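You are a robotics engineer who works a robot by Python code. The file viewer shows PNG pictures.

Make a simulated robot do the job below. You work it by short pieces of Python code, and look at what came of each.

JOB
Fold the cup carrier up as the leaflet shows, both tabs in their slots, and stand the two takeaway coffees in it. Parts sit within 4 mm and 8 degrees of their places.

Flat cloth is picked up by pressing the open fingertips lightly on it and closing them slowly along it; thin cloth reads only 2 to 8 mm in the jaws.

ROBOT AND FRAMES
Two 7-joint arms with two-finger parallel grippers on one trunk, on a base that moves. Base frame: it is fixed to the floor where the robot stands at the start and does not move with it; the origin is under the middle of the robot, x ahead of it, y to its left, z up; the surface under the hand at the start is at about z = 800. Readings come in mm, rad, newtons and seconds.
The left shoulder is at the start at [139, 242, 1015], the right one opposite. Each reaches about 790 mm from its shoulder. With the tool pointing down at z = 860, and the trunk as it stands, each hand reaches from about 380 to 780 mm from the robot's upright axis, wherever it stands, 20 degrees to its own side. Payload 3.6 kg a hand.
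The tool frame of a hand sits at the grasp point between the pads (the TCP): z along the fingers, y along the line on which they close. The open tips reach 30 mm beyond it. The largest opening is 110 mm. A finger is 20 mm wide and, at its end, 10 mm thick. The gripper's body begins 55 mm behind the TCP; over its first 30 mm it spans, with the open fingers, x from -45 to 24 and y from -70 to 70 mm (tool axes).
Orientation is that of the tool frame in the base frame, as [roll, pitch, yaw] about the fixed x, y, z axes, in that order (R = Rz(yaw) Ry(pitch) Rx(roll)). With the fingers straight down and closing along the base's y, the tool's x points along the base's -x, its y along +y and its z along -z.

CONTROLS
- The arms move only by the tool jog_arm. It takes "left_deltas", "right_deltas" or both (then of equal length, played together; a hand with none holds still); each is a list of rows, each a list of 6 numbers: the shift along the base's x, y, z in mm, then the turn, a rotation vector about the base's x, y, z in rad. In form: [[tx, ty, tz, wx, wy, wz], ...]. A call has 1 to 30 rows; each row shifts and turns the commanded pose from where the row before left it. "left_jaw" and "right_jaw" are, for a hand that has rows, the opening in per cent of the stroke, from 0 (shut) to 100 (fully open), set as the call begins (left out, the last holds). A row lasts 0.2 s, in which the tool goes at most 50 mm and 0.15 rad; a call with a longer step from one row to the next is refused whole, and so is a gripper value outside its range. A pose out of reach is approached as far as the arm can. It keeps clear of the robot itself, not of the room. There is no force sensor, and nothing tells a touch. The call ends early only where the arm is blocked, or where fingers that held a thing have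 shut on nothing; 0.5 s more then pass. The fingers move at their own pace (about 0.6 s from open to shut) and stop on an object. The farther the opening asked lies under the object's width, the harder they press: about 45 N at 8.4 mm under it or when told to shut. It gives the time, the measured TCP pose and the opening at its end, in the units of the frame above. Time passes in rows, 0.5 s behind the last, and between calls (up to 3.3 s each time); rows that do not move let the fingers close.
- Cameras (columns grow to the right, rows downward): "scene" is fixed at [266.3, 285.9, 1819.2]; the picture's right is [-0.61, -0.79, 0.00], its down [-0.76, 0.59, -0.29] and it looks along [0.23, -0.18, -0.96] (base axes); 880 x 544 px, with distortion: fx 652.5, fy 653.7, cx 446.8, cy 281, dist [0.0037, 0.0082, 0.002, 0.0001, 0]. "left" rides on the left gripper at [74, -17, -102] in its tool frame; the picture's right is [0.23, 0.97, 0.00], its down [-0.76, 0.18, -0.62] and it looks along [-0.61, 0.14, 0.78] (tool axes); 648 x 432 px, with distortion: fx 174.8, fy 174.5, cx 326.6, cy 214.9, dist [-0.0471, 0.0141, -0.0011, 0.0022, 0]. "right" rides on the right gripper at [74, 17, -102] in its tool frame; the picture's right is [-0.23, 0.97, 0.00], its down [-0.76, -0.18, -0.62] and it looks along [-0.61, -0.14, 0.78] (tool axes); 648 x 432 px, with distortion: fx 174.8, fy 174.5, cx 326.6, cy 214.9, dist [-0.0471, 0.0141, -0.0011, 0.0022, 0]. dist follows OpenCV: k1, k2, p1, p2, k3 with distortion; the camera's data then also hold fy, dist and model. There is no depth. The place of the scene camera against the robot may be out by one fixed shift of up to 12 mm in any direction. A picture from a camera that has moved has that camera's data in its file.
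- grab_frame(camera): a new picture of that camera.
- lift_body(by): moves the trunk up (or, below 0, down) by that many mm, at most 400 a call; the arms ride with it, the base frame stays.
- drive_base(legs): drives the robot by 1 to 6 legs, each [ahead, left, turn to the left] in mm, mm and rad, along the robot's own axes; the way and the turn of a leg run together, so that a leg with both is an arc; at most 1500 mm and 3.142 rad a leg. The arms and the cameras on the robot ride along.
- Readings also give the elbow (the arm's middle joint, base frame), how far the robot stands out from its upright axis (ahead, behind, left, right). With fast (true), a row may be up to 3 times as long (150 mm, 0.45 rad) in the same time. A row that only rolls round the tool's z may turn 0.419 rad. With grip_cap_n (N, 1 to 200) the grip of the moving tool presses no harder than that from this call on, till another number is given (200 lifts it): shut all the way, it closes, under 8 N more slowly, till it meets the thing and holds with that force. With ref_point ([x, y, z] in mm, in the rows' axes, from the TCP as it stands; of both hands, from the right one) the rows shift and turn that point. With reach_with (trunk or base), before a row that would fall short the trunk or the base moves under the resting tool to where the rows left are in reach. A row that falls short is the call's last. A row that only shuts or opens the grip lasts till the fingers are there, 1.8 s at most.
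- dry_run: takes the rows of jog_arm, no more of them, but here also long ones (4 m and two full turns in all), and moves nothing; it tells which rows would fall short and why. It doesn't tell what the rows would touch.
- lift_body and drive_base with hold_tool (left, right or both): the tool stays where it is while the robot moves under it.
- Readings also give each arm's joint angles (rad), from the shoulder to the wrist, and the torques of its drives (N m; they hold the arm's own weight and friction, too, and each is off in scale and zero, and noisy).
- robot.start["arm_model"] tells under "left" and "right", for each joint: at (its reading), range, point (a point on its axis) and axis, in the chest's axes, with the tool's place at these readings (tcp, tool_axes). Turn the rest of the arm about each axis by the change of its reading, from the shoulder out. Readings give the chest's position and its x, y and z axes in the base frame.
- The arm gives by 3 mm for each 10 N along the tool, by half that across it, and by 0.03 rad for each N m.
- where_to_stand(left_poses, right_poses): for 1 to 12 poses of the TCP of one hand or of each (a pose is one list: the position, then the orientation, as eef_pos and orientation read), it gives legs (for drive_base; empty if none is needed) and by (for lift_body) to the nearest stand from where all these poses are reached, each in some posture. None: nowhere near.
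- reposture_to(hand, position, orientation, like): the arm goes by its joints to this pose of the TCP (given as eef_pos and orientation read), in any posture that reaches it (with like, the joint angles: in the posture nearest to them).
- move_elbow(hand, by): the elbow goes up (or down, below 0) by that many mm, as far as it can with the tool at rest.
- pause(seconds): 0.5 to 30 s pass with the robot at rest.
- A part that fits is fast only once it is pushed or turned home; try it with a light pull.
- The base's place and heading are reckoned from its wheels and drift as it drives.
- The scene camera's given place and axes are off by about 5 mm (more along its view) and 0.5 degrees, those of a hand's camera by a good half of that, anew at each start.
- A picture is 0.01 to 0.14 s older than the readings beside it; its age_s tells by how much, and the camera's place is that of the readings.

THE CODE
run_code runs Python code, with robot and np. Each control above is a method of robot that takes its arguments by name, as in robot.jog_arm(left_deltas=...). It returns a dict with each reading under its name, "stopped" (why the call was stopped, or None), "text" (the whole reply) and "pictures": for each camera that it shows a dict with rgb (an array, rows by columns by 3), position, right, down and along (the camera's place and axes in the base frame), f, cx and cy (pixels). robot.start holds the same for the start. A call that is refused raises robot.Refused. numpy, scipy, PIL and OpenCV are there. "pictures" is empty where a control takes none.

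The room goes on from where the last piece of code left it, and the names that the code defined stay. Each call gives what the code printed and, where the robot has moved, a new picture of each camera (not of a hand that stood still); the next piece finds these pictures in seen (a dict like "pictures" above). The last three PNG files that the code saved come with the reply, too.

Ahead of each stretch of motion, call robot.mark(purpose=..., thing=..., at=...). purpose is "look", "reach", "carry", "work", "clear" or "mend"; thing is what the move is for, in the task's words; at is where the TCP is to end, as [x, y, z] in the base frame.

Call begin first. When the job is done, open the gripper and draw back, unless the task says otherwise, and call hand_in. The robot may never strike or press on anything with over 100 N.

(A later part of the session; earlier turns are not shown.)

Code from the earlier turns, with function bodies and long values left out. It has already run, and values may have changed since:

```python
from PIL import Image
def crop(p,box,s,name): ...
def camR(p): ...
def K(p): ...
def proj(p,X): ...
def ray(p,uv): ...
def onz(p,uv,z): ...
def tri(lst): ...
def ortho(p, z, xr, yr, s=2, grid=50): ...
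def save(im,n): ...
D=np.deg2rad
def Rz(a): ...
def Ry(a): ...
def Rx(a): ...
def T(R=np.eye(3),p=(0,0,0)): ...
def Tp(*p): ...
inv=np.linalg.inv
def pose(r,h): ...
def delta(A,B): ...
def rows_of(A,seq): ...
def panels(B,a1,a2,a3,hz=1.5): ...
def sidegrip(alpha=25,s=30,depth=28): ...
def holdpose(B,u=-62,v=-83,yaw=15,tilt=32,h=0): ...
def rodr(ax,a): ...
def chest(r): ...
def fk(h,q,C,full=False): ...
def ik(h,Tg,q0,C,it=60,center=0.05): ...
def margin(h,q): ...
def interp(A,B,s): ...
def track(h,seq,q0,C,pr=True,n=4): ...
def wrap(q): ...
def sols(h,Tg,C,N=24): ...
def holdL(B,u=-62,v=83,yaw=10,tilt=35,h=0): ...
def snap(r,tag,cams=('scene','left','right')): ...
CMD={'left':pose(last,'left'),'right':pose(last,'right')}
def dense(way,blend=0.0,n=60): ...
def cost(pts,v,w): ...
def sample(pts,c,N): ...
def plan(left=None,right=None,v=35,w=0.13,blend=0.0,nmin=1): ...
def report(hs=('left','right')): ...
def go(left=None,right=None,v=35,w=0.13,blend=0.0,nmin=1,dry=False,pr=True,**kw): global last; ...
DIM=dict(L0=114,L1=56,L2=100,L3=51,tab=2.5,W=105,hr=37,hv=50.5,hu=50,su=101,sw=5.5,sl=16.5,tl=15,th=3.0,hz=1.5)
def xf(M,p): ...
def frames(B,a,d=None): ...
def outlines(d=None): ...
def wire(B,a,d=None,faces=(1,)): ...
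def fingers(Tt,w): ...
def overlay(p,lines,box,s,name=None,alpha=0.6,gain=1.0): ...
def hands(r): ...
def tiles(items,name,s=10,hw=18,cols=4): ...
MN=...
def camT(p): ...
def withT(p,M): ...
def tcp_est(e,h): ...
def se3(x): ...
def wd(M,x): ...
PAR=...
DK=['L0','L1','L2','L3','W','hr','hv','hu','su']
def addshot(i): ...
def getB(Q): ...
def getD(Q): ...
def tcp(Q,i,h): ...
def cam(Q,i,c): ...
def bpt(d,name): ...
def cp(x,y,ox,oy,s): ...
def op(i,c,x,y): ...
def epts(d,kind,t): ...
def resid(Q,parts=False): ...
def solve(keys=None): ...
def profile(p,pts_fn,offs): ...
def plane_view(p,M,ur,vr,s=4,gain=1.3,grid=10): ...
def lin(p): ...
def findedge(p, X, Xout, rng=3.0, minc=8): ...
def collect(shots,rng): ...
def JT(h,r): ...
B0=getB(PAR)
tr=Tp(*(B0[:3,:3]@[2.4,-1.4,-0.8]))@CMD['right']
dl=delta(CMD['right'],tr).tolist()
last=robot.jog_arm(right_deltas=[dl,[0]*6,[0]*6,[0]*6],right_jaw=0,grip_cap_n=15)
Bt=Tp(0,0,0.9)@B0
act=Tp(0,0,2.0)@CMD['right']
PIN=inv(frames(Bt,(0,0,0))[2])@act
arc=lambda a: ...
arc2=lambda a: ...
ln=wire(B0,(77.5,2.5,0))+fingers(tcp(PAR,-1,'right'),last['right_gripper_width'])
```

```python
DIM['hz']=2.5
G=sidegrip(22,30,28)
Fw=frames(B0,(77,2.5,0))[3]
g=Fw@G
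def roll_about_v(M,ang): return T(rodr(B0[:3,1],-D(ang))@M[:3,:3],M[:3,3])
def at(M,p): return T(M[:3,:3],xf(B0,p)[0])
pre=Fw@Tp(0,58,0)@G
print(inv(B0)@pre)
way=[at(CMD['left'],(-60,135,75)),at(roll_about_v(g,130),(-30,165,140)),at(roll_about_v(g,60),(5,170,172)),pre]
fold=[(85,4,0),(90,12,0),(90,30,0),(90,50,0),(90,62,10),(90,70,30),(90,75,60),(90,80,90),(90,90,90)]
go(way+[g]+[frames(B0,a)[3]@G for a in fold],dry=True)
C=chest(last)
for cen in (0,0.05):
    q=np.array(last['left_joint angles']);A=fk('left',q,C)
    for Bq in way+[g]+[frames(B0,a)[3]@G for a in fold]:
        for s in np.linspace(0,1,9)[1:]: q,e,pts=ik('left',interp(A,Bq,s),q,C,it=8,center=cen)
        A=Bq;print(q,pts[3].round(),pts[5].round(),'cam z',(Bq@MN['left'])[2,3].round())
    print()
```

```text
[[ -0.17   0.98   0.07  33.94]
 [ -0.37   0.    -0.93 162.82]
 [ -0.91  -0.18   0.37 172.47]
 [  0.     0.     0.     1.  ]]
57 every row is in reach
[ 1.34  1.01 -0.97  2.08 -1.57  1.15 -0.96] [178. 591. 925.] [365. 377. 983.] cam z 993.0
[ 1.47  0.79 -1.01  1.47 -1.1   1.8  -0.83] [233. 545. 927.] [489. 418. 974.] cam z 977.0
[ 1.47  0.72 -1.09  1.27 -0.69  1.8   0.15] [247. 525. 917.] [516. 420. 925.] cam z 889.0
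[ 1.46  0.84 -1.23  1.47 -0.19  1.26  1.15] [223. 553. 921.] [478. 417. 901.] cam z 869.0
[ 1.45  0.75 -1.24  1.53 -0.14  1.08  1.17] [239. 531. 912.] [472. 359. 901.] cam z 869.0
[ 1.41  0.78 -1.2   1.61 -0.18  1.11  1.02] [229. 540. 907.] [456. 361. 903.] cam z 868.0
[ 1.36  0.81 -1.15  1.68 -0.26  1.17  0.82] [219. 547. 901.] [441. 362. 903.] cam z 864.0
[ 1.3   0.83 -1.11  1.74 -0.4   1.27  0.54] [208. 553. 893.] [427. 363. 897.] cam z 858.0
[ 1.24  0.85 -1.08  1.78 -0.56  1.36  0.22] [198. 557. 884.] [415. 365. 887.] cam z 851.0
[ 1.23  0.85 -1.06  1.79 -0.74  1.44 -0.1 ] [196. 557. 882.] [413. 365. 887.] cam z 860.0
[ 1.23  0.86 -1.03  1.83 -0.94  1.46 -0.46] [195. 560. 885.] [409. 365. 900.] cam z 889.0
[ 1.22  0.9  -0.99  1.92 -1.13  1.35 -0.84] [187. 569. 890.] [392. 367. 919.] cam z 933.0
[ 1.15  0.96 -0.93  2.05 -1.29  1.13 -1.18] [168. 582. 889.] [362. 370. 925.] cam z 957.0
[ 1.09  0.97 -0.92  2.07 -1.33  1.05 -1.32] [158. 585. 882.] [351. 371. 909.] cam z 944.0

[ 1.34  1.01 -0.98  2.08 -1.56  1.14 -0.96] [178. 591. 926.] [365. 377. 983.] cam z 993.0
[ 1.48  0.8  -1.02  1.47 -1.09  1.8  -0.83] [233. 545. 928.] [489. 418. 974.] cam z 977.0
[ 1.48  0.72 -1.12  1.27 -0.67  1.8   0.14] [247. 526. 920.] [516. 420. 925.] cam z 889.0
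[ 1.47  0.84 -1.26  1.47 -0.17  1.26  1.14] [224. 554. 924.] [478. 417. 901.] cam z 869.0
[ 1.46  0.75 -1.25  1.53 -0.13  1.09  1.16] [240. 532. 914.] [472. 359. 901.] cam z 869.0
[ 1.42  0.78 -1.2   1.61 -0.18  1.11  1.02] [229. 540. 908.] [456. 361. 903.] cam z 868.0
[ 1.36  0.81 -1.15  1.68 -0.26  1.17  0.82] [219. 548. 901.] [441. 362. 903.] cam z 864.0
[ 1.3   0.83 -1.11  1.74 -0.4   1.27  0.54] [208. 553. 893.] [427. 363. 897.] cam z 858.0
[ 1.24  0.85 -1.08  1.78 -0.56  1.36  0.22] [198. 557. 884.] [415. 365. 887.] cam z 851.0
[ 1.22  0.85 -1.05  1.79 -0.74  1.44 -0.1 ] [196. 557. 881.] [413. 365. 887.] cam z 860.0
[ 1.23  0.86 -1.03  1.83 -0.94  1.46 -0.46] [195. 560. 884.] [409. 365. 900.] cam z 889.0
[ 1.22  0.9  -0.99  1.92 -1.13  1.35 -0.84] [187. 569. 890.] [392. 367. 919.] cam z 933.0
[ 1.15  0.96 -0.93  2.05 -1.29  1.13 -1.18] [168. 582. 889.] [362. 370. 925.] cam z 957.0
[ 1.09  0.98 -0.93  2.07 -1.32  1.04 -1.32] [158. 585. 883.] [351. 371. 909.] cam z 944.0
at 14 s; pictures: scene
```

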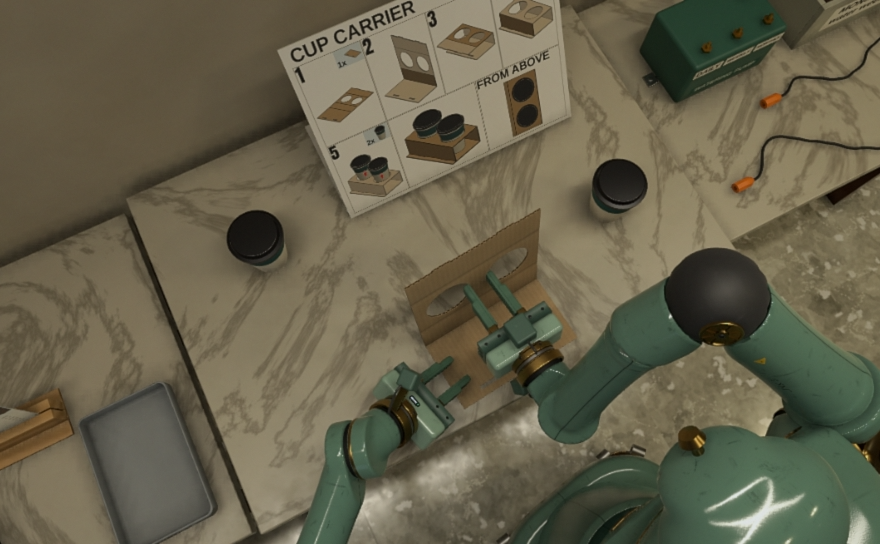

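```python
def lowpts(h,q,C):
    E,pts,axs=fk(h,q,C,True);a6=axs[5]*np.sign(axs[5]@(pts[3]-pts[5]))
    hs=min((pts[5]+a6*s)[2]-50*np.sqrt(1-a6[2]**2) for s in (20,85))
    body=xf(E,[(x,y,z) for x in(-24,24) for y in(-63,63) for z in(-55,-115)]+[(-45,y,z) for y in(-20,20) for z in(-55,-100)])[:,2].min()
    Mc=E@MN[h];cm=xf(Mc,[(x,y,z) for x in(-17,17) for y in(-17,17) for z in(5,-25)])[:,2].min()
    return dict(a6=a6.round(2),housing=round(hs),body=round(body),cam=round(cm),elb=pts[3].round(),wr=pts[5].round())
def sim(h,seq):
    C=chest(last);q=np.array(last[h+'_joint angles']);A=fk(h,q,C)
    for Bq in seq:
        for s in np.linspace(0,1,9)[1:]: q,e,pts=ik(h,interp(A,Bq,s),q,C,it=8,center=0.02)
        A=Bq;print(q,lowpts(h,q,C))
print(lowpts('left',last['left_joint angles'],chest(last)))
sim('left',way+[g]+[frames(B0,a)[3]@G for a in fold])
ln=[]
for h in CMD:
    E,pts,axs=fk(h,last[h+'_joint angles'],chest(last),True);a6=axs[5]*np.sign(axs[5]@(pts[3]-pts[5]))
    e1=np.cross(a6,[0,0,1]);e1/=np.linalg.norm(e1);e2=np.cross(a6,e1);t=np.linspace(0,2*np.pi,24)[:,None]
    ln+=[(pts[5]+a6*s+50*(np.cos(t)*e1+np.sin(t)*e2),(255,0,0)) for s in(20,85)]+[(pts[1:],(255,255,0))]
overlay(cam(PAR,-1,'scene'),ln,(250,230,800,544),2.5,'a.png');
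```

```text
{'a6': array([ 0.47,  0.84, -0.28]), 'housing': 863, 'body': 821, 'cam': 933, 'elb': array([180., 580., 901.]), 'wr': array([355., 351., 935.])}
[ 1.34  1.01 -0.98  2.08 -1.56  1.14 -0.96] {'a6': array([ 0.43,  0.85, -0.29]), 'housing': 910, 'body': 869, 'cam': 981, 'elb': array([178., 591., 926.]), 'wr': array([365., 377., 983.])}
[ 1.48  0.8  -1.02  1.47 -1.09  1.8  -0.83] {'a6': array([ 0.01,  0.71, -0.71]), 'housing': 879, 'body': 883, 'cam': 958, 'elb': array([233., 545., 928.]), 'wr': array([489., 418., 974.])}
[ 1.48  0.72 -1.12  1.27 -0.67  1.8   0.14] {'a6': array([-0.29,  0.45, -0.85]), 'housing': 826, 'body': 881, 'cam': 854, 'elb': array([247., 526., 920.]), 'wr': array([516., 420., 925.])}
[ 1.47  0.84 -1.26  1.47 -0.17  1.26  1.14] {'a6': array([-0.51,  0.22, -0.83]), 'housing': 803, 'body': 896, 'cam': 835, 'elb': array([224., 554., 924.]), 'wr': array([478., 417., 901.])}
[ 1.46  0.75 -1.25  1.53 -0.13  1.09  1.16] {'a6': array([-0.49,  0.22, -0.84]), 'housing': 803, 'body': 896, 'cam': 835, 'elb': array([240., 532., 914.]), 'wr': array([472., 359., 901.])}
[ 1.42  0.78 -1.2   1.61 -0.18  1.11  1.02] {'a6': array([-0.45,  0.23, -0.86]), 'housing': 805, 'body': 908, 'cam': 835, 'elb': array([229., 540., 908.]), 'wr': array([456., 361., 903.])}
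[ 1.36  0.81 -1.15  1.68 -0.26  1.17  0.82] {'a6': array([-0.39,  0.27, -0.88]), 'housing': 804, 'body': 895, 'cam': 834, 'elb': array([219., 548., 901.]), 'wr': array([441., 362., 903.])}
[ 1.3   0.83 -1.11  1.74 -0.4   1.27  0.54] {'a6': array([-0.31,  0.33, -0.89]), 'housing': 799, 'body': 871, 'cam': 824, 'elb': array([208., 553., 893.]), 'wr': array([427., 363., 897.])}
[ 1.24  0.85 -1.08  1.78 -0.56  1.36  0.22] {'a6': array([-0.22,  0.42, -0.88]), 'housing': 788, 'body': 842, 'cam': 817, 'elb': array([198., 557., 884.]), 'wr': array([415., 365., 887.])}
[ 1.22  0.85 -1.05  1.79 -0.74  1.44 -0.1 ] {'a6': array([-0.11,  0.51, -0.85]), 'housing': 788, 'body': 829, 'cam': 830, 'elb': array([196., 557., 881.]), 'wr': array([413., 365., 887.])}
[ 1.23  0.86 -1.03  1.83 -0.94  1.46 -0.46] {'a6': array([ 0.03,  0.61, -0.79]), 'housing': 802, 'body': 825, 'cam': 871, 'elb': array([195., 560., 884.]), 'wr': array([409., 365., 900.])}
[ 1.22  0.9  -0.99  1.92 -1.13  1.35 -0.84] {'a6': array([ 0.19,  0.69, -0.7 ]), 'housing': 824, 'body': 823, 'cam': 912, 'elb': array([187., 569., 890.]), 'wr': array([392., 367., 919.])}
[ 1.15  0.96 -0.93  2.05 -1.29  1.13 -1.18] {'a6': array([ 0.3 ,  0.74, -0.6 ]), 'housing': 834, 'body': 831, 'cam': 940, 'elb': array([168., 582., 889.]), 'wr': array([362., 370., 925.])}
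[ 1.09  0.98 -0.93  2.07 -1.32  1.04 -1.32] {'a6': array([ 0.29,  0.75, -0.59]), 'housing': 818, 'body': 816, 'cam': 928, 'elb': array([158., 585., 883.]), 'wr': array([351., 371., 909.])}
at 14 s; pictures: a.png
```

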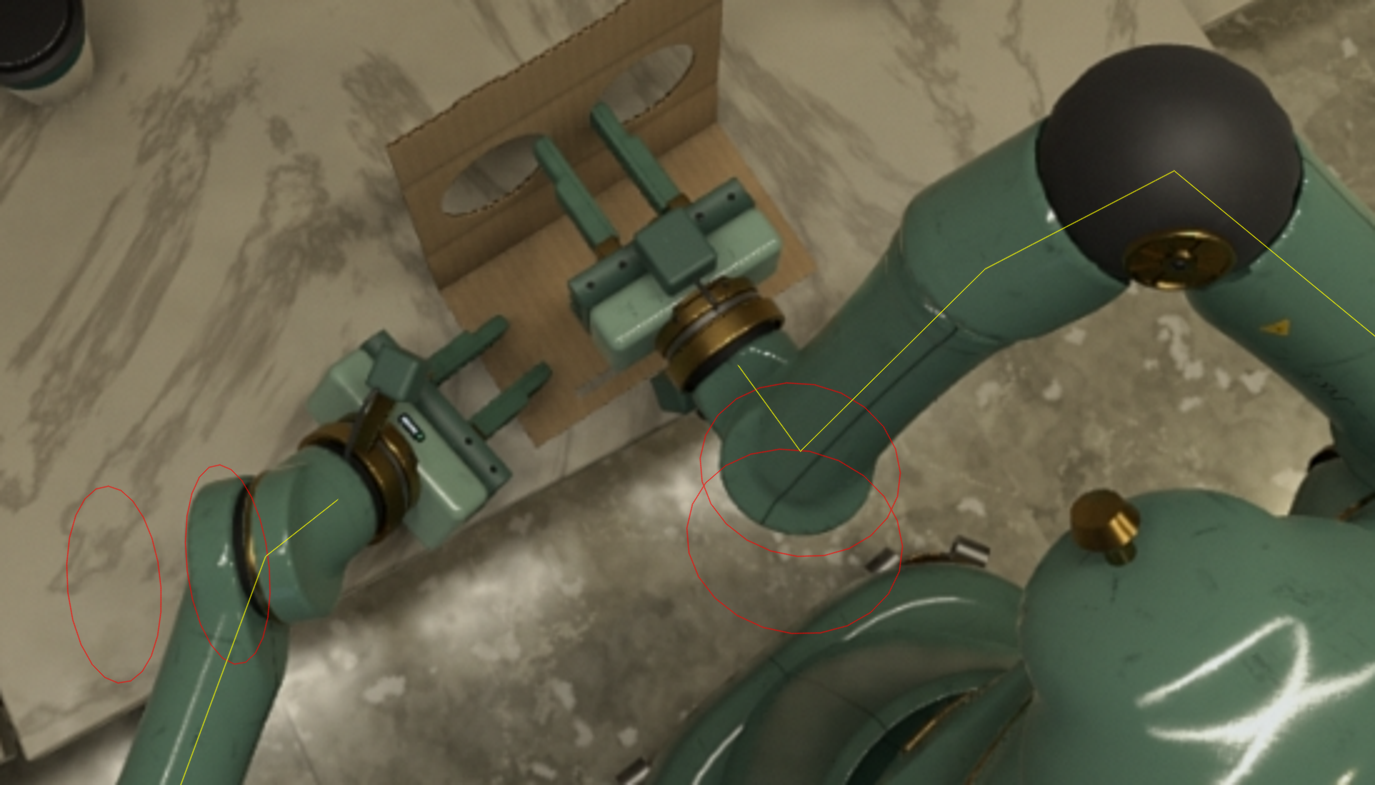

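```python
G=sidegrip(21,30,28);g=Fw@G;pre=Fw@Tp(0,48,0)@G
way=[at(CMD['left'],(-62,112,50)),at(roll_about_v(CMD['left'],-20),(-55,148,100)),at(roll_about_v(g,125),(-30,165,145)),at(roll_about_v(g,60),(5,168,174)),pre]
robot.mark(purpose='reach',thing='tab wall of the cup carrier',at=g[:3,3].tolist())
go(way,blend=.45,w=0.14,left_jaw=36)
S=snap(last,'preside')
ln=wire(B0,(77,2.5,0))+fingers(tcp(PAR,-1,'right'),last['right_gripper_width'])+fingers(tcp(PAR,-1,'left'),last['left_gripper_width'])
overlay(cam(PAR,-1,'left'),ln,(150,0,500,270),4,'a.png',alpha=.4,gain=1.2)
overlay(cam(PAR,-1,'right'),ln,(80,0,560,260),3,'b.png',alpha=.4,gain=1.2);overlay(cam(PAR,-1,'scene'),ln,(340,180,620,440),4,'c.png',alpha=.4);
```

```text
rows 27
left pos [469.  229.9 971.1] meas-cmd [-2.67 -0.41 -0.76 -0.09  0.29  0.18] w 39.5 
   q [ 1.46  0.84 -1.24  1.51 -0.18  1.22  1.16] tq [13.82  2.61  6.72  2.19  0.57  0.29  0.06] elb [221.8, 554.1, 921.0]
right pos [416.3  82.8 908.3] meas-cmd [ 1.48  0.41 -0.61  0.17  0.06  0.1 ] w 27.1 
   q [ 2.69 -0.33 -2.37  2.16 -2.86  1.86 -0.96] tq [11.61  4.35  2.3  -4.7  -0.44  0.34 -0.07] elb [234.0, -24.4, 1203.5]
chest [-6.7, 98.7, 1019.7] t 20.0 stopped None
at 20 s; pictures: scene, left, a.png, b.png, c.png
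```

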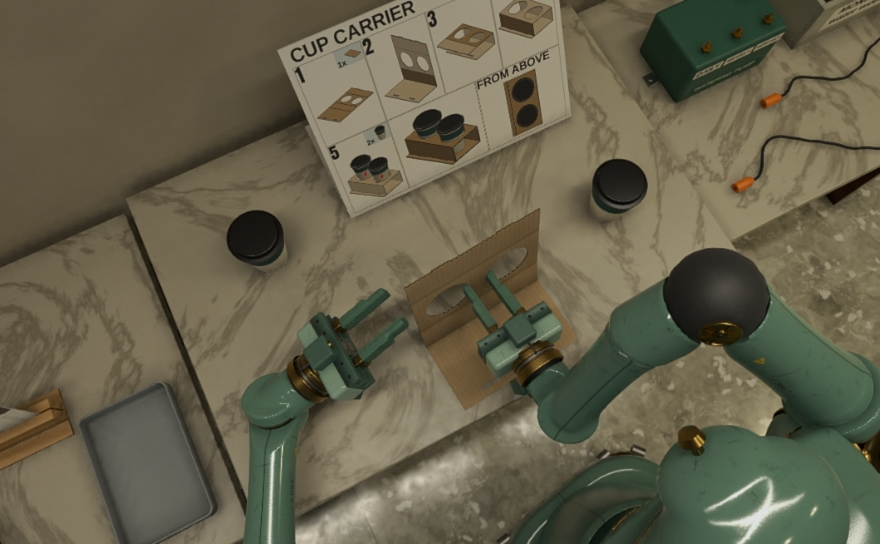

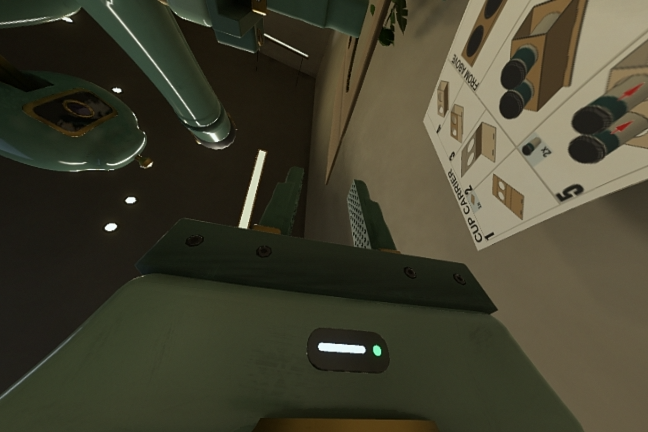

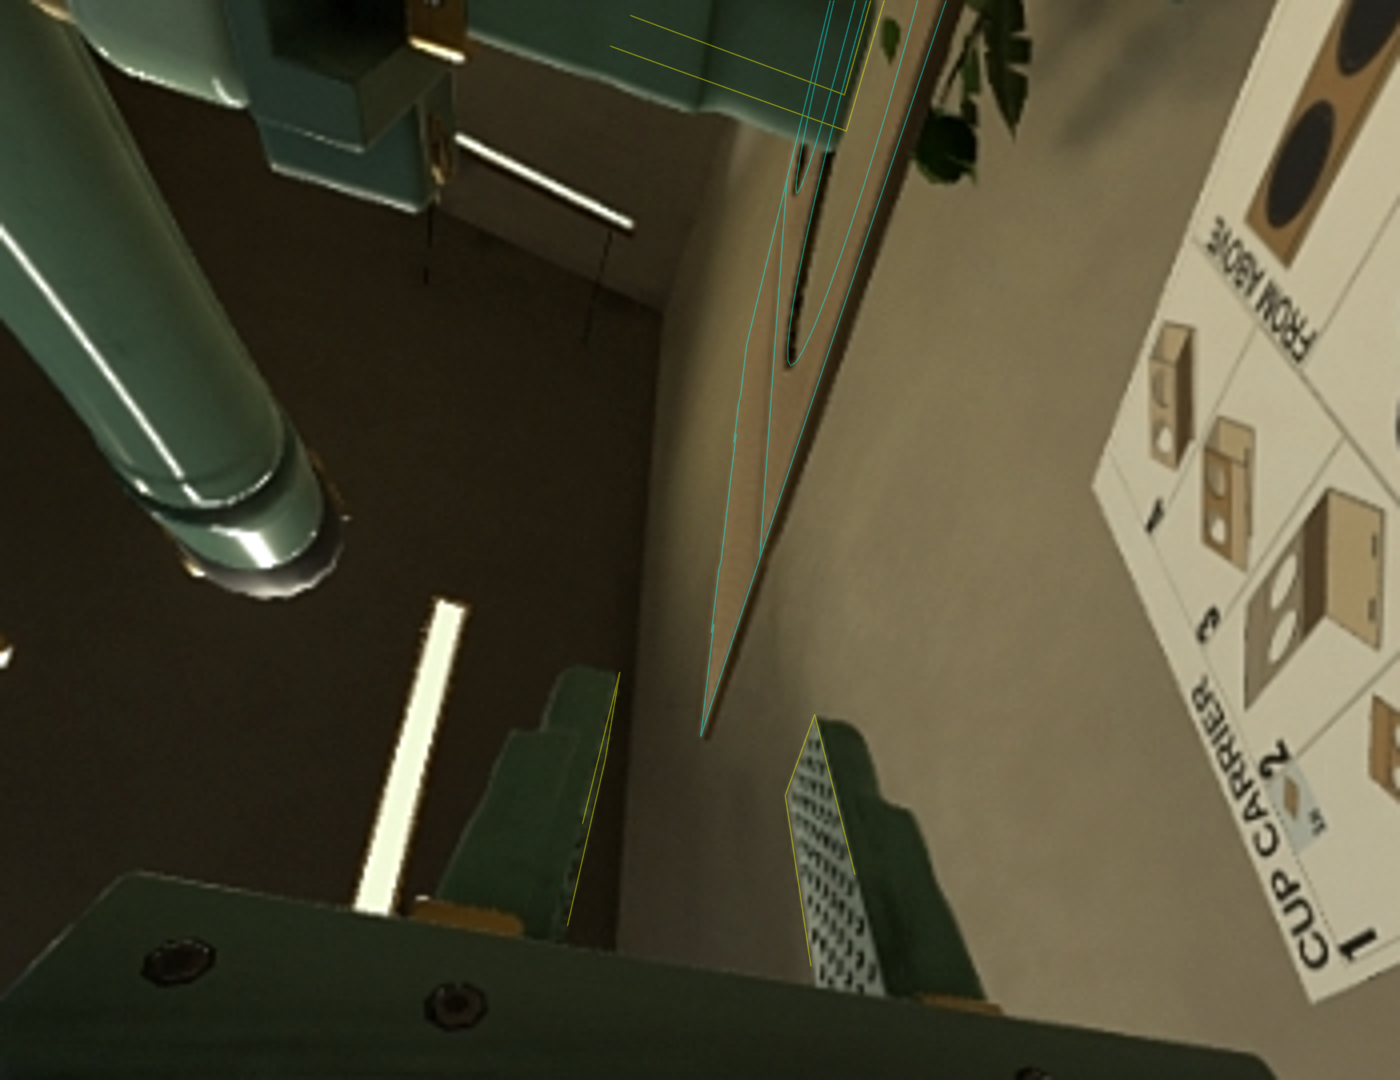

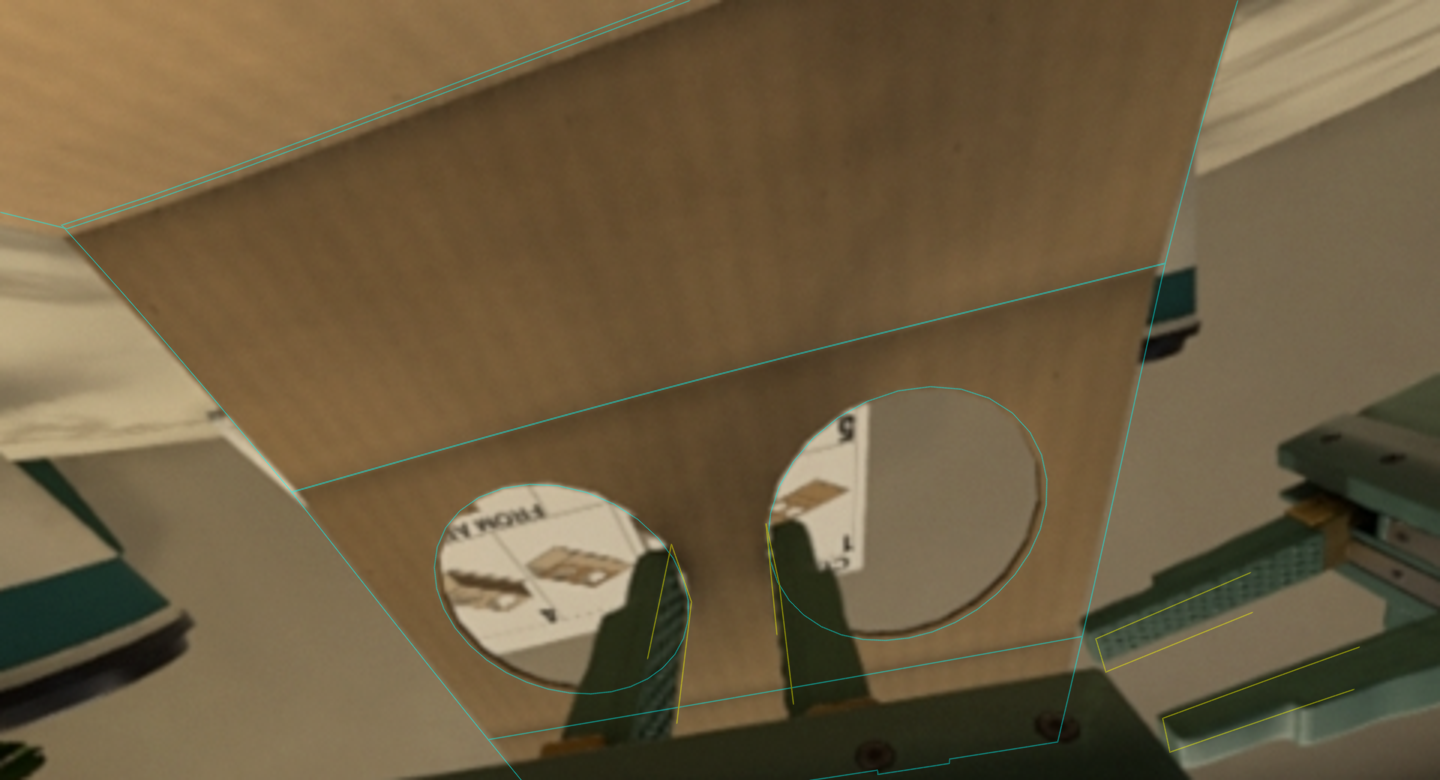

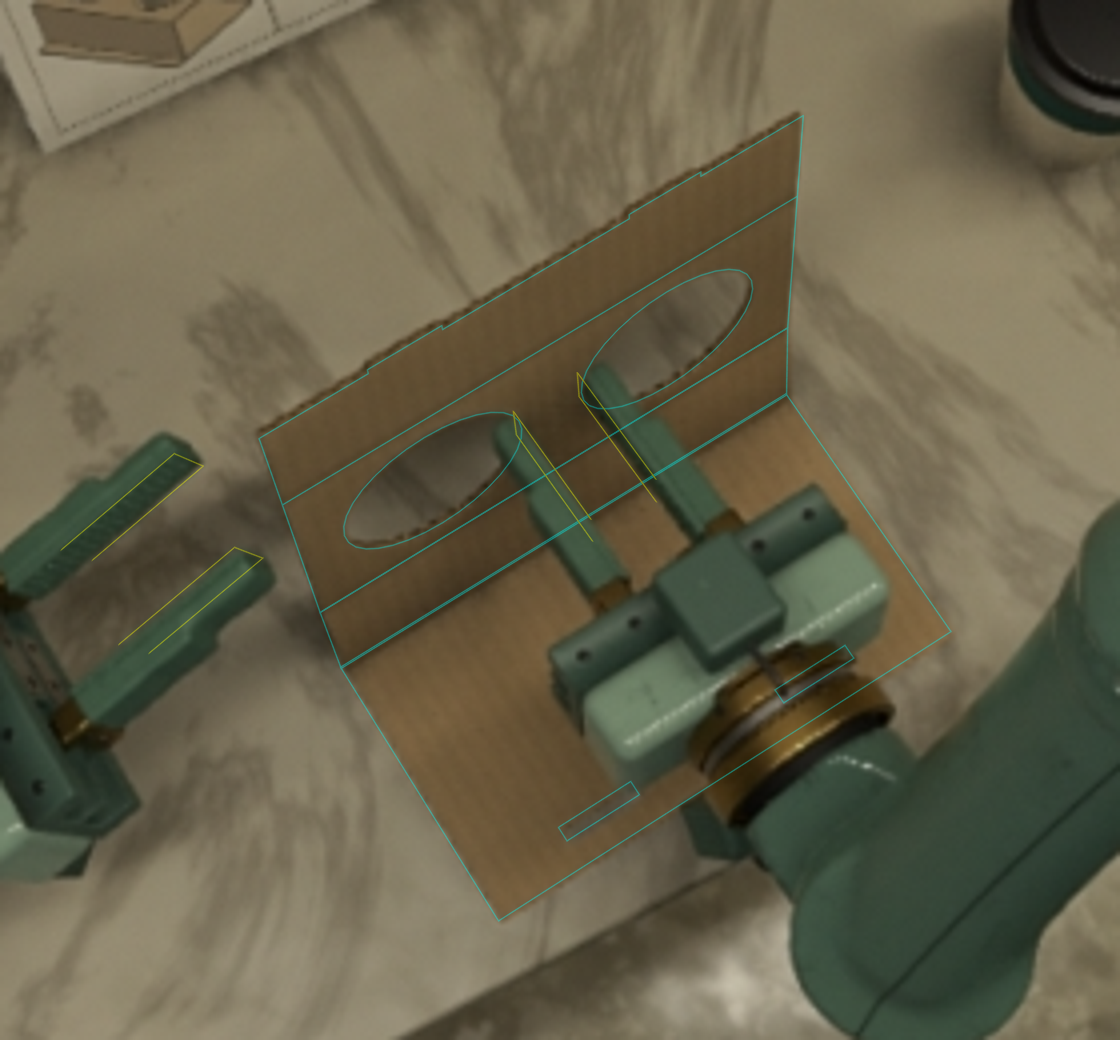

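```python
print(delta(CMD['left'],tcp(PAR,-1,'left')))
CMD['left']=interp(CMD['left'],tcp(PAR,-1,'left'),0.8)
G=Tp(0,0,-0.8)@sidegrip(21,30,28);g=Fw@G
go([g],v=14)
last=robot.jog_arm(left_deltas=[[0]*6],left_jaw=0,grip_cap_n=25);report()
S0=S;S=snap(last,'sidegrip')
ln=wire(B0,(77,2.5,0),faces=(0,1))+fingers(tcp(PAR,-1,'right'),last['right_gripper_width'])+fingers(tcp(PAR,-1,'left'),last['left_gripper_width'])
overlay(cam(PAR,-1,'left'),ln,(220,0,460,270),4,'a.png',alpha=.3,gain=1.4)
overlay(cam(PAR,-1,'scene'),ln,(340,180,620,440),4,'c.png',alpha=.4);
Image.fromarray(S0['left']['rgb']).crop((410,0,648,260)).resize((238*5,260*5),Image.LANCZOS).rotate(150,Image.BICUBIC).save('b.png')
```

```text
[-2.57  0.26 -0.58 -0.    0.    0.  ]
rows 6
left pos [466.9 180.7 970.3] meas-cmd [-0.7  -1.77 -1.41 -0.12  0.12  0.05] w 39.5 
   q [ 1.46  0.75 -1.24  1.54 -0.15  1.07  1.18] tq [13.71  2.04  7.16  2.44  0.7   0.28  0.03] elb [240.0, 534.3, 914.2]
right pos [416.3  82.8 908.3] meas-cmd [ 1.48  0.41 -0.61  0.17  0.06  0.22] w 27.1 
   q [ 2.69 -0.33 -2.37  2.16 -2.86  1.86 -0.96] tq [12.08  4.4   2.6  -4.36 -0.41  0.28 -0.08] elb [234.0, -24.4, 1203.5]
chest [-6.7, 98.6, 1019.7] t 21.4 stopped None
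left pos [467.  181.2 970.7] meas-cmd [-0.6  -1.27 -1.01 -0.21 -0.15  0.05] w 2.0 
   q [ 1.46  0.75 -1.24  1.54 -0.16  1.08  1.18] tq [13.18  1.14  6.47  2.11  0.35  0.32 -0.03] elb [241.8, 530.6, 911.9]
right pos [416.3  82.7 908.2] meas-cmd [ 1.48  0.31 -0.71  0.11  0.    0.1 ] w 27.1 
   q [ 2.69 -0.33 -2.37  2.16 -2.86  1.86 -0.96] tq [11.42  4.12  2.77 -5.07 -0.46  0.36 -0.1 ] elb [234.0, -24.4, 1203.5]
chest [-6.7, 98.8, 1019.7] t 23.2 stopped None
at 23 s; pictures: scene, left, a.png, c.png, b.png
```

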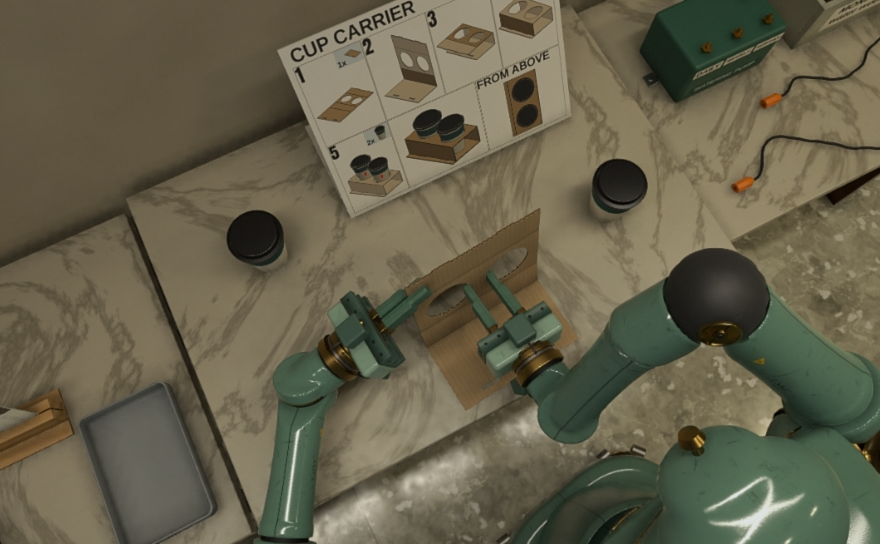

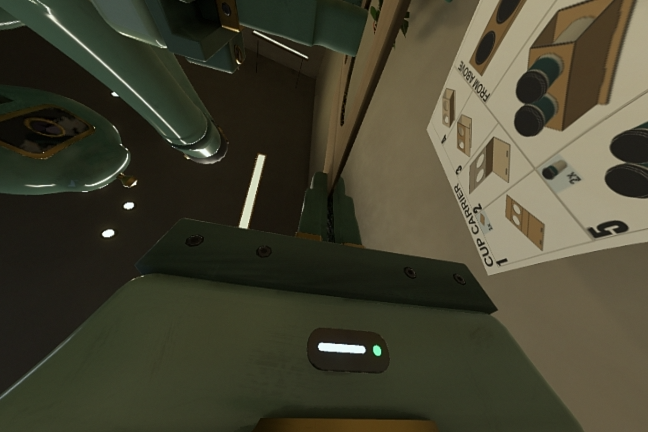

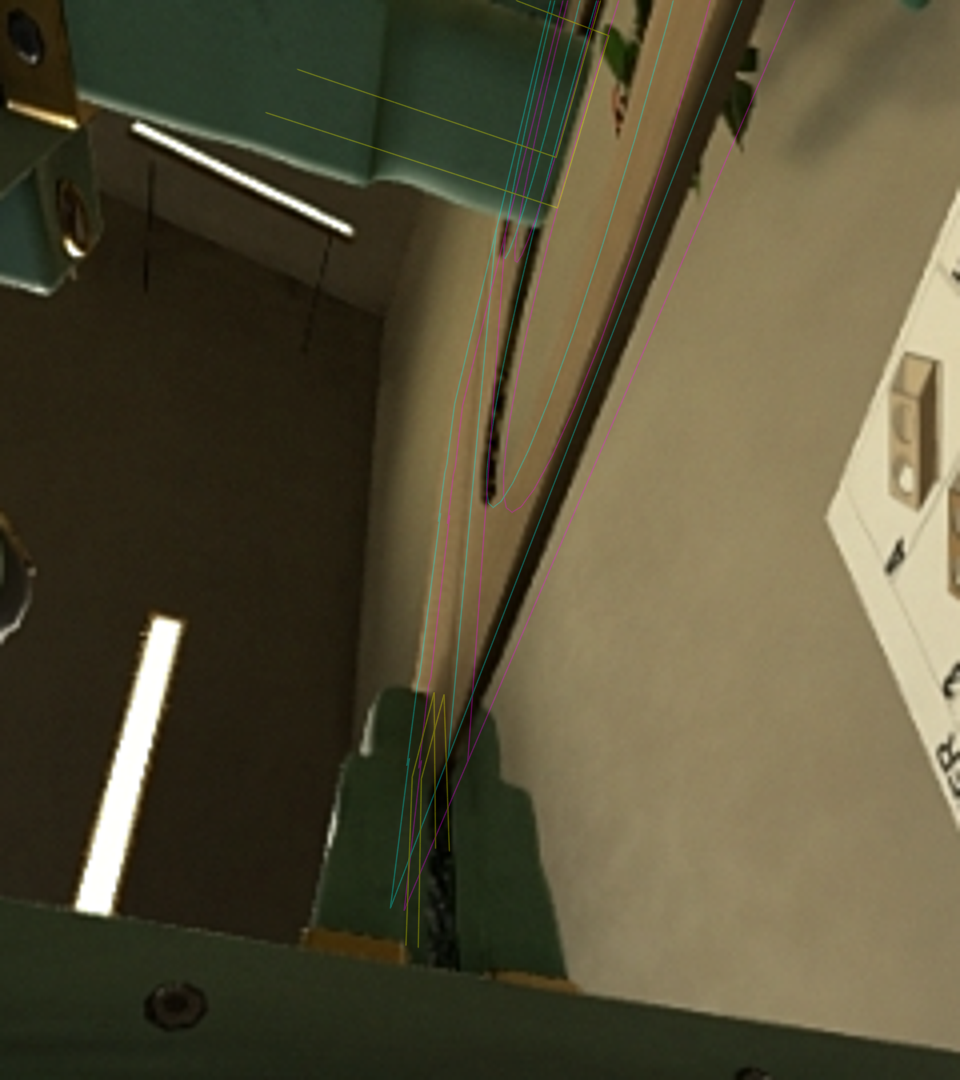

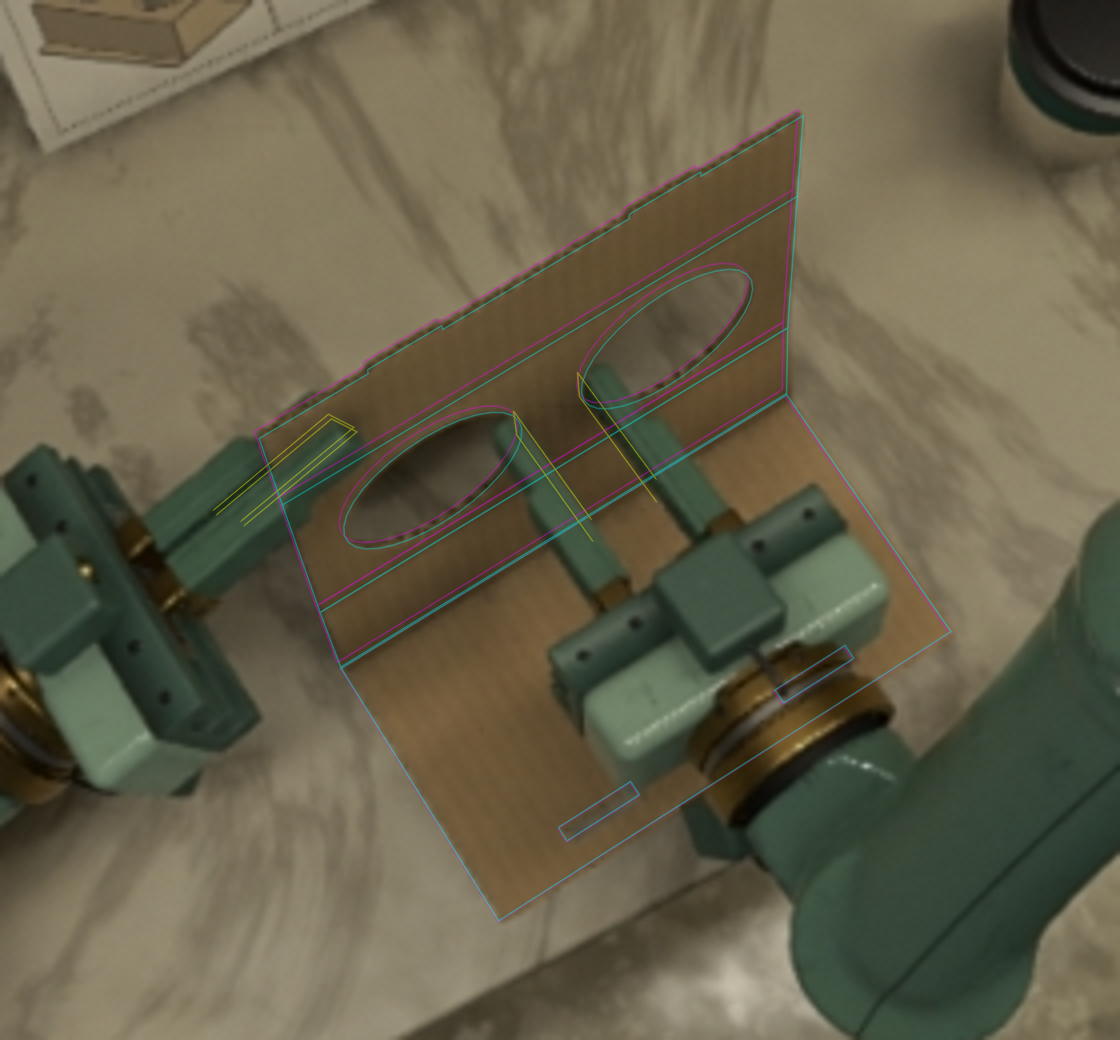

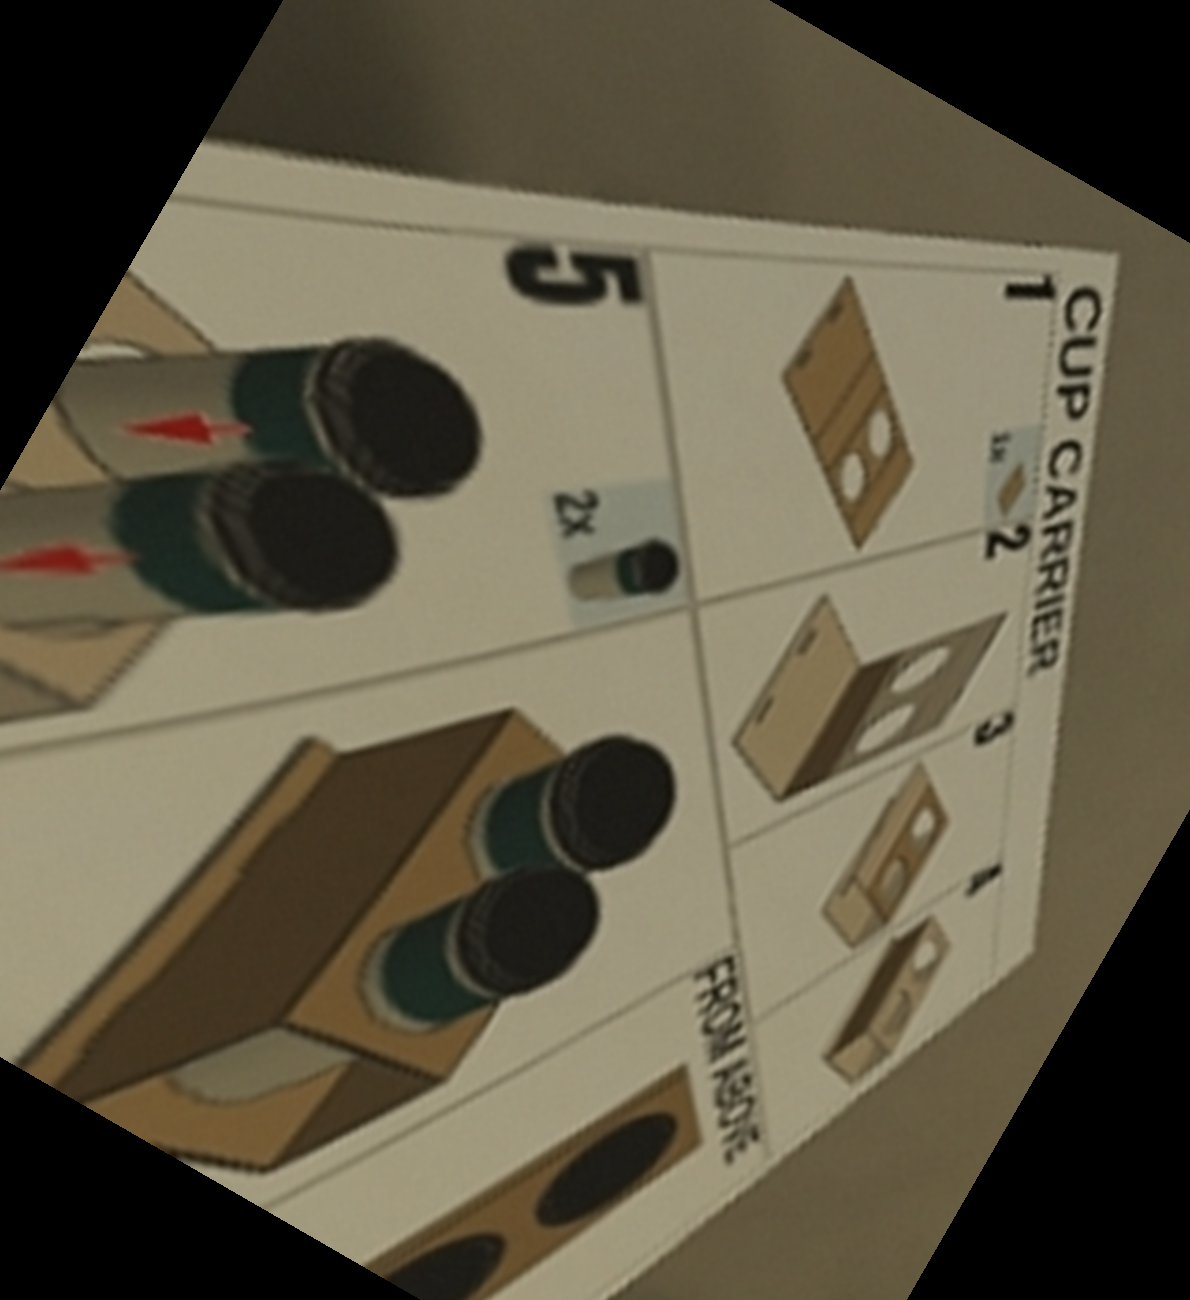

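```python
def boxpts(x,y,z,n=5): return np.array([(a,b,c) for a in np.linspace(*x,n) for b in np.linspace(*y,n) for c in np.linspace(*z,n)])
def handpts(h,w=0):
    body=np.r_[boxpts((-24,24),(-63,63),(-115,-55)),boxpts((-45,-24),(-18,18),(-95,-57),3),xf(MN[h],boxpts((-16,16),(-16,16),(-25,5),3))]
    t=np.linspace(0,6.28,12);wr=np.concatenate([np.c_[r*np.cos(t),r*np.sin(t),0*t+z] for z,r in((-125,38),(-150,38),(-190,52),(-225,45))])
    fing=np.r_[boxpts((-10,10),(-w/2-10,w/2+10),(0,30),4),boxpts((-10,10),(-w/2-16,w/2+16),(-55,0),4)]
    return np.r_[body,wr],fing
def holdR(B,u,v,yaw,tilt,roll,h=0):
    t=D(tilt); z=np.array([0,np.cos(t),-np.sin(t)]); x=np.array([0,np.sin(t),np.cos(t)]); R=Rz(-D(yaw))@np.c_[x,np.cross(z,x),z]@Rz(-D(roll))
    cs=np.array([(a,b,30) for a in(-9.5,9.5) for b in(-9,9)])@R.T;c=cs[cs[:,2]<cs[:,2].min()+.5].mean(0)
    return B@T(R,np.array([u,v,3+h])-c)
hb,hf=handpts('right')
cur=inv(B0)@CMD['right']
cupR=xf(inv(B0),(437,-198,800))[0]
for roll in (0,30,45,60,75,90):
  for yaw in (0,15):
    for tilt in (35,40,45):
        M=holdR(np.eye(4),-66,-92,yaw,tilt,roll);pb=xf(M,hb);pf=xf(M,hf)
        cupd=np.maximum(np.hypot(*(pb[:,:2]-cupR[:2]).T)-44,pb[:,2]-118).min()
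        print(roll,yaw,tilt,'table %.0f sweep %.0f cup %.0f'%(pb[:,2].min(),-104.6-pb[:,1].max(),cupd),'cam',(M@MN['right'])[:3,3].round(),'rot %.0f'%(57.3*np.linalg.norm(delta(cur,M)[3:])))
p=cam(PAR,-1,'scene');print(xf(inv(tcp(PAR,-1,'right')),onz(p,[cp(551,650,340,180,4),cp(818,485,340,180,4)],xf(tcp(PAR,-1,'right'),(-23,0,-55))[0][2])))
```

```text
0 0 35 table 24 sweep 29 cup 14 cam [ -49. -153.  147.] rot 149
0 0 40 table 32 sweep 16 cup 25 cam [ -49. -140.  152.] rot 145
0 0 45 table 39 sweep 3 cup 26 cam [ -49. -127.  156.] rot 142
0 15 35 table 24 sweep 20 cup 49 cam [ -66. -155.  147.] rot 153
0 15 40 table 32 sweep 13 cup 51 cam [ -62. -143.  152.] rot 150
0 15 45 table 39 sweep 4 cup 53 cam [ -59. -130.  156.] rot 147
30 0 35 table 19 sweep 20 cup 14 cam [ -85. -152.  149.] rot 128
30 0 40 table 27 sweep 11 cup 24 cam [ -85. -139.  153.] rot 125
30 0 45 table 35 sweep 1 cup 25 cam [ -85. -126.  157.] rot 121
30 15 35 table 19 sweep 22 cup 51 cam [-100. -145.  149.] rot 130
30 15 40 table 27 sweep 10 cup 55 cam [ -97. -132.  153.] rot 127
30 15 45 table 35 sweep -2 cup 55 cam [ -93. -119.  157.] rot 124
45 0 35 table 12 sweep 14 cup 20 cam [-107. -156.  142.] rot 118
45 0 40 table 21 sweep 5 cup 20 cam [-107. -144.  147.] rot 115
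45 0 45 table 29 sweep -5 cup 32 cam [-107. -131.  151.] rot 112
45 15 35 table 12 sweep 20 cup 59 cam [-122. -144.  142.] rot 119
45 15 40 table 21 sweep 9 cup 58 cam [-119. -132.  147.] rot 116
45 15 45 table 29 sweep -4 cup 58 cam [-115. -119.  151.] rot 113
60 0 35 table 8 sweep 12 cup 18 cam [-125. -164.  131.] rot 109
60 0 40 table 16 sweep 2 cup 27 cam [-125. -152.  137.] rot 106
60 0 45 table 25 sweep -8 cup 33 cam [-125. -140.  142.] rot 103
60 15 35 table 8 sweep 13 cup 64 cam [-142. -146.  131.] rot 108
60 15 40 table 16 sweep 3 cup 63 cam [-139. -135.  137.] rot 105
60 15 45 table 25 sweep -7 cup 62 cam [-136. -123.  142.] rot 103
75 0 35 table 6 sweep 12 cup 21 cam [-140. -174.  117.] rot 101
75 0 40 table 15 sweep 2 cup 27 cam [-140. -164.  124.] rot 99
75 0 45 table 24 sweep -8 cup 29 cam [-140. -153.  129.] rot 96
75 15 35 table 6 sweep 8 cup 66 cam [-158. -152.  117.] rot 98
75 15 40 table 15 sweep -2 cup 64 cam [-156. -142.  124.] rot 96
75 15 45 table 24 sweep -12 cup 64 cam [-153. -132.  129.] rot 94
90 0 35 table 8 sweep 16 cup 15 cam [-140. -186.  100.] rot 94
90 0 40 table 16 sweep 6 cup 22 cam [-140. -177.  108.] rot 92
90 0 45 table 25 sweep -3 cup 31 cam [-140. -167.  115.] rot 90
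90 15 35 table 8 sweep 9 cup 60 cam [-162. -163.  100.] rot 89
90 15 40 table 16 sweep -1 cup 59 cam [-159. -155.  108.] rot 87
90 15 45 table 25 sweep -10 cup 59 cam [-157. -146.  115.] rot 86
[[-22.69  53.3  -56.53]
 [-22.67 -54.97 -57.05]]
at 23 s; pictures: none, as the robot has not moved
```

```python
def handpts(h,w=0):
    body=np.r_[boxpts((-24,24),(-57,57),(-115,-55)),boxpts((-45,-24),(-18,18),(-95,-57),3),xf(MN[h],boxpts((-15,15),(-15,15),(-24,4),3))]
    t=np.linspace(0,6.28,12);wr=np.concatenate([np.c_[r*np.cos(t),r*np.sin(t),0*t+z] for z,r in((-125,38),(-150,38),(-190,52),(-225,45))])
    fing=np.r_[boxpts((-10,10),(-w/2-10,w/2+10),(0,30),4),boxpts((-10,10),(-w/2-16,w/2+16),(-55,0),4)]
    return np.r_[body,wr],fing
hb,hf=handpts('right')
HR=holdR(Bt,-62,-90,15,36,55,h=-0.4)
r1=CMD['right']@Tp(0,0,-20)
mid=at(interp(r1,HR,0.5),(-55,-62,92))
wayR=[mid,Tp(0,0,22)@HR]
pts=dense([r1]+wayR,0.4,8)
for M in pts[::2]:
    pb=xf(inv(B0)@M,np.r_[hb,hf]);print('minz %.0f max u %.0f'%(pb[:,2].min(),(pb[:,0]-pb[:,2]*np.tan(D(10))).max()))
go(right=[r1]+wayR+[HR],dry=True)
sim('right',[r1]+wayR+[HR])
```

```text
minz 31 max u -17
minz 44 max u -20
minz 60 max u -23
minz 76 max u -27
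minz 69 max u -32
minz 62 max u -37
minz 54 max u -42
minz 47 max u -45
minz 41 max u -48
minz 34 max u -51
minz 28 max u -48
18 every row is in reach
[ 2.73 -0.35 -2.33  2.21 -2.82  1.89 -0.95] {'a6': array([-0.32,  0.54,  0.78]), 'housing': 930, 'body': 898, 'cam': 828, 'elb': array([ 221.,  -17., 1209.]), 'wr': array([209., 103., 945.])}
[ 2.5   0.5  -2.11  2.49 -2.73  1.36 -0.7 ] {'a6': array([0.21, 0.04, 0.98]), 'housing': 1027, 'body': 880, 'cam': 911, 'elb': array([ 256., -272., 1160.]), 'wr': array([ 228.,  -21., 1018.])}
[ 1.9   1.15 -1.76  2.36 -1.87  0.57 -1.09] {'a6': array([ 0.64, -0.75,  0.2 ]), 'housing': 919, 'body': 832, 'cam': 943, 'elb': array([ 162., -417., 1007.]), 'wr': array([ 289., -160.,  964.])}
[ 1.74  1.15 -1.67  2.34 -1.94  0.58 -1.11] {'a6': array([ 0.63, -0.75,  0.19]), 'housing': 897, 'body': 810, 'cam': 921, 'elb': array([ 161., -416.,  985.]), 'wr': array([ 289., -160.,  942.])}
at 23 s; pictures: scene
```

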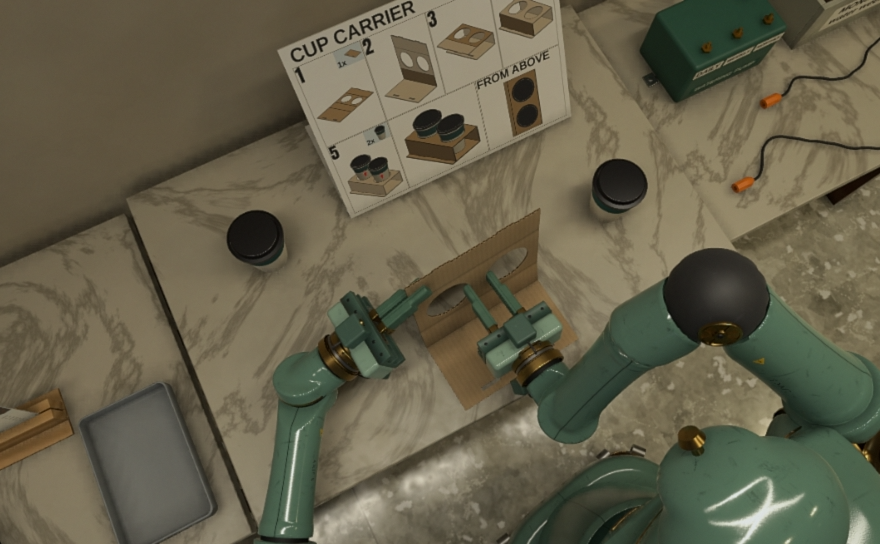

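```python
r1=Tp(0,0,4)@CMD['right']@Tp(0,0,-20)
robot.mark(purpose='clear',thing='cup carrier',at=r1[:3,3].tolist())
dl=delta(CMD['right'],r1)
last=robot.jog_arm(right_deltas=[[0]*6,[0]*6,(dl*.3).tolist(),(dl*.7).tolist()],right_jaw=38);CMD['right']=r1;report()
S=snap(last,'released')
ln=wire(B0,(77,2.5,0))
overlay(cam(PAR,-1,'right'),ln,(80,0,560,260),3,'b.png',alpha=.4,gain=1.2);overlay(cam(PAR,-1,'scene'),ln,(340,180,620,440),4,'c.png',alpha=.4);
```

```text
left pos [467.3 180.5 969.9] meas-cmd [-0.3  -1.97 -1.81 -0.06  0.    0.  ] w 2.3 
   q [ 1.46  0.75 -1.24  1.54 -0.15  1.08  1.18] tq [14.    2.09  6.95  2.38  0.54  0.31 -0.01] elb [240.1, 531.7, 914.0]
right pos [394.8  82.9 915.8] meas-cmd [-0.43 -1.48 -0.58  0.11  0.    0.1 ] w 42.5 
   q [ 2.74 -0.34 -2.31  2.21 -2.83  1.9  -0.96] tq [11.46  4.49  2.3  -5.27 -0.48  0.54 -0.09] elb [222.0, -19.0, 1213.0]
chest [-4.5, 98.5, 1020.5] t 24.8 stopped None
at 25 s; pictures: scene, right, b.png, c.png
```

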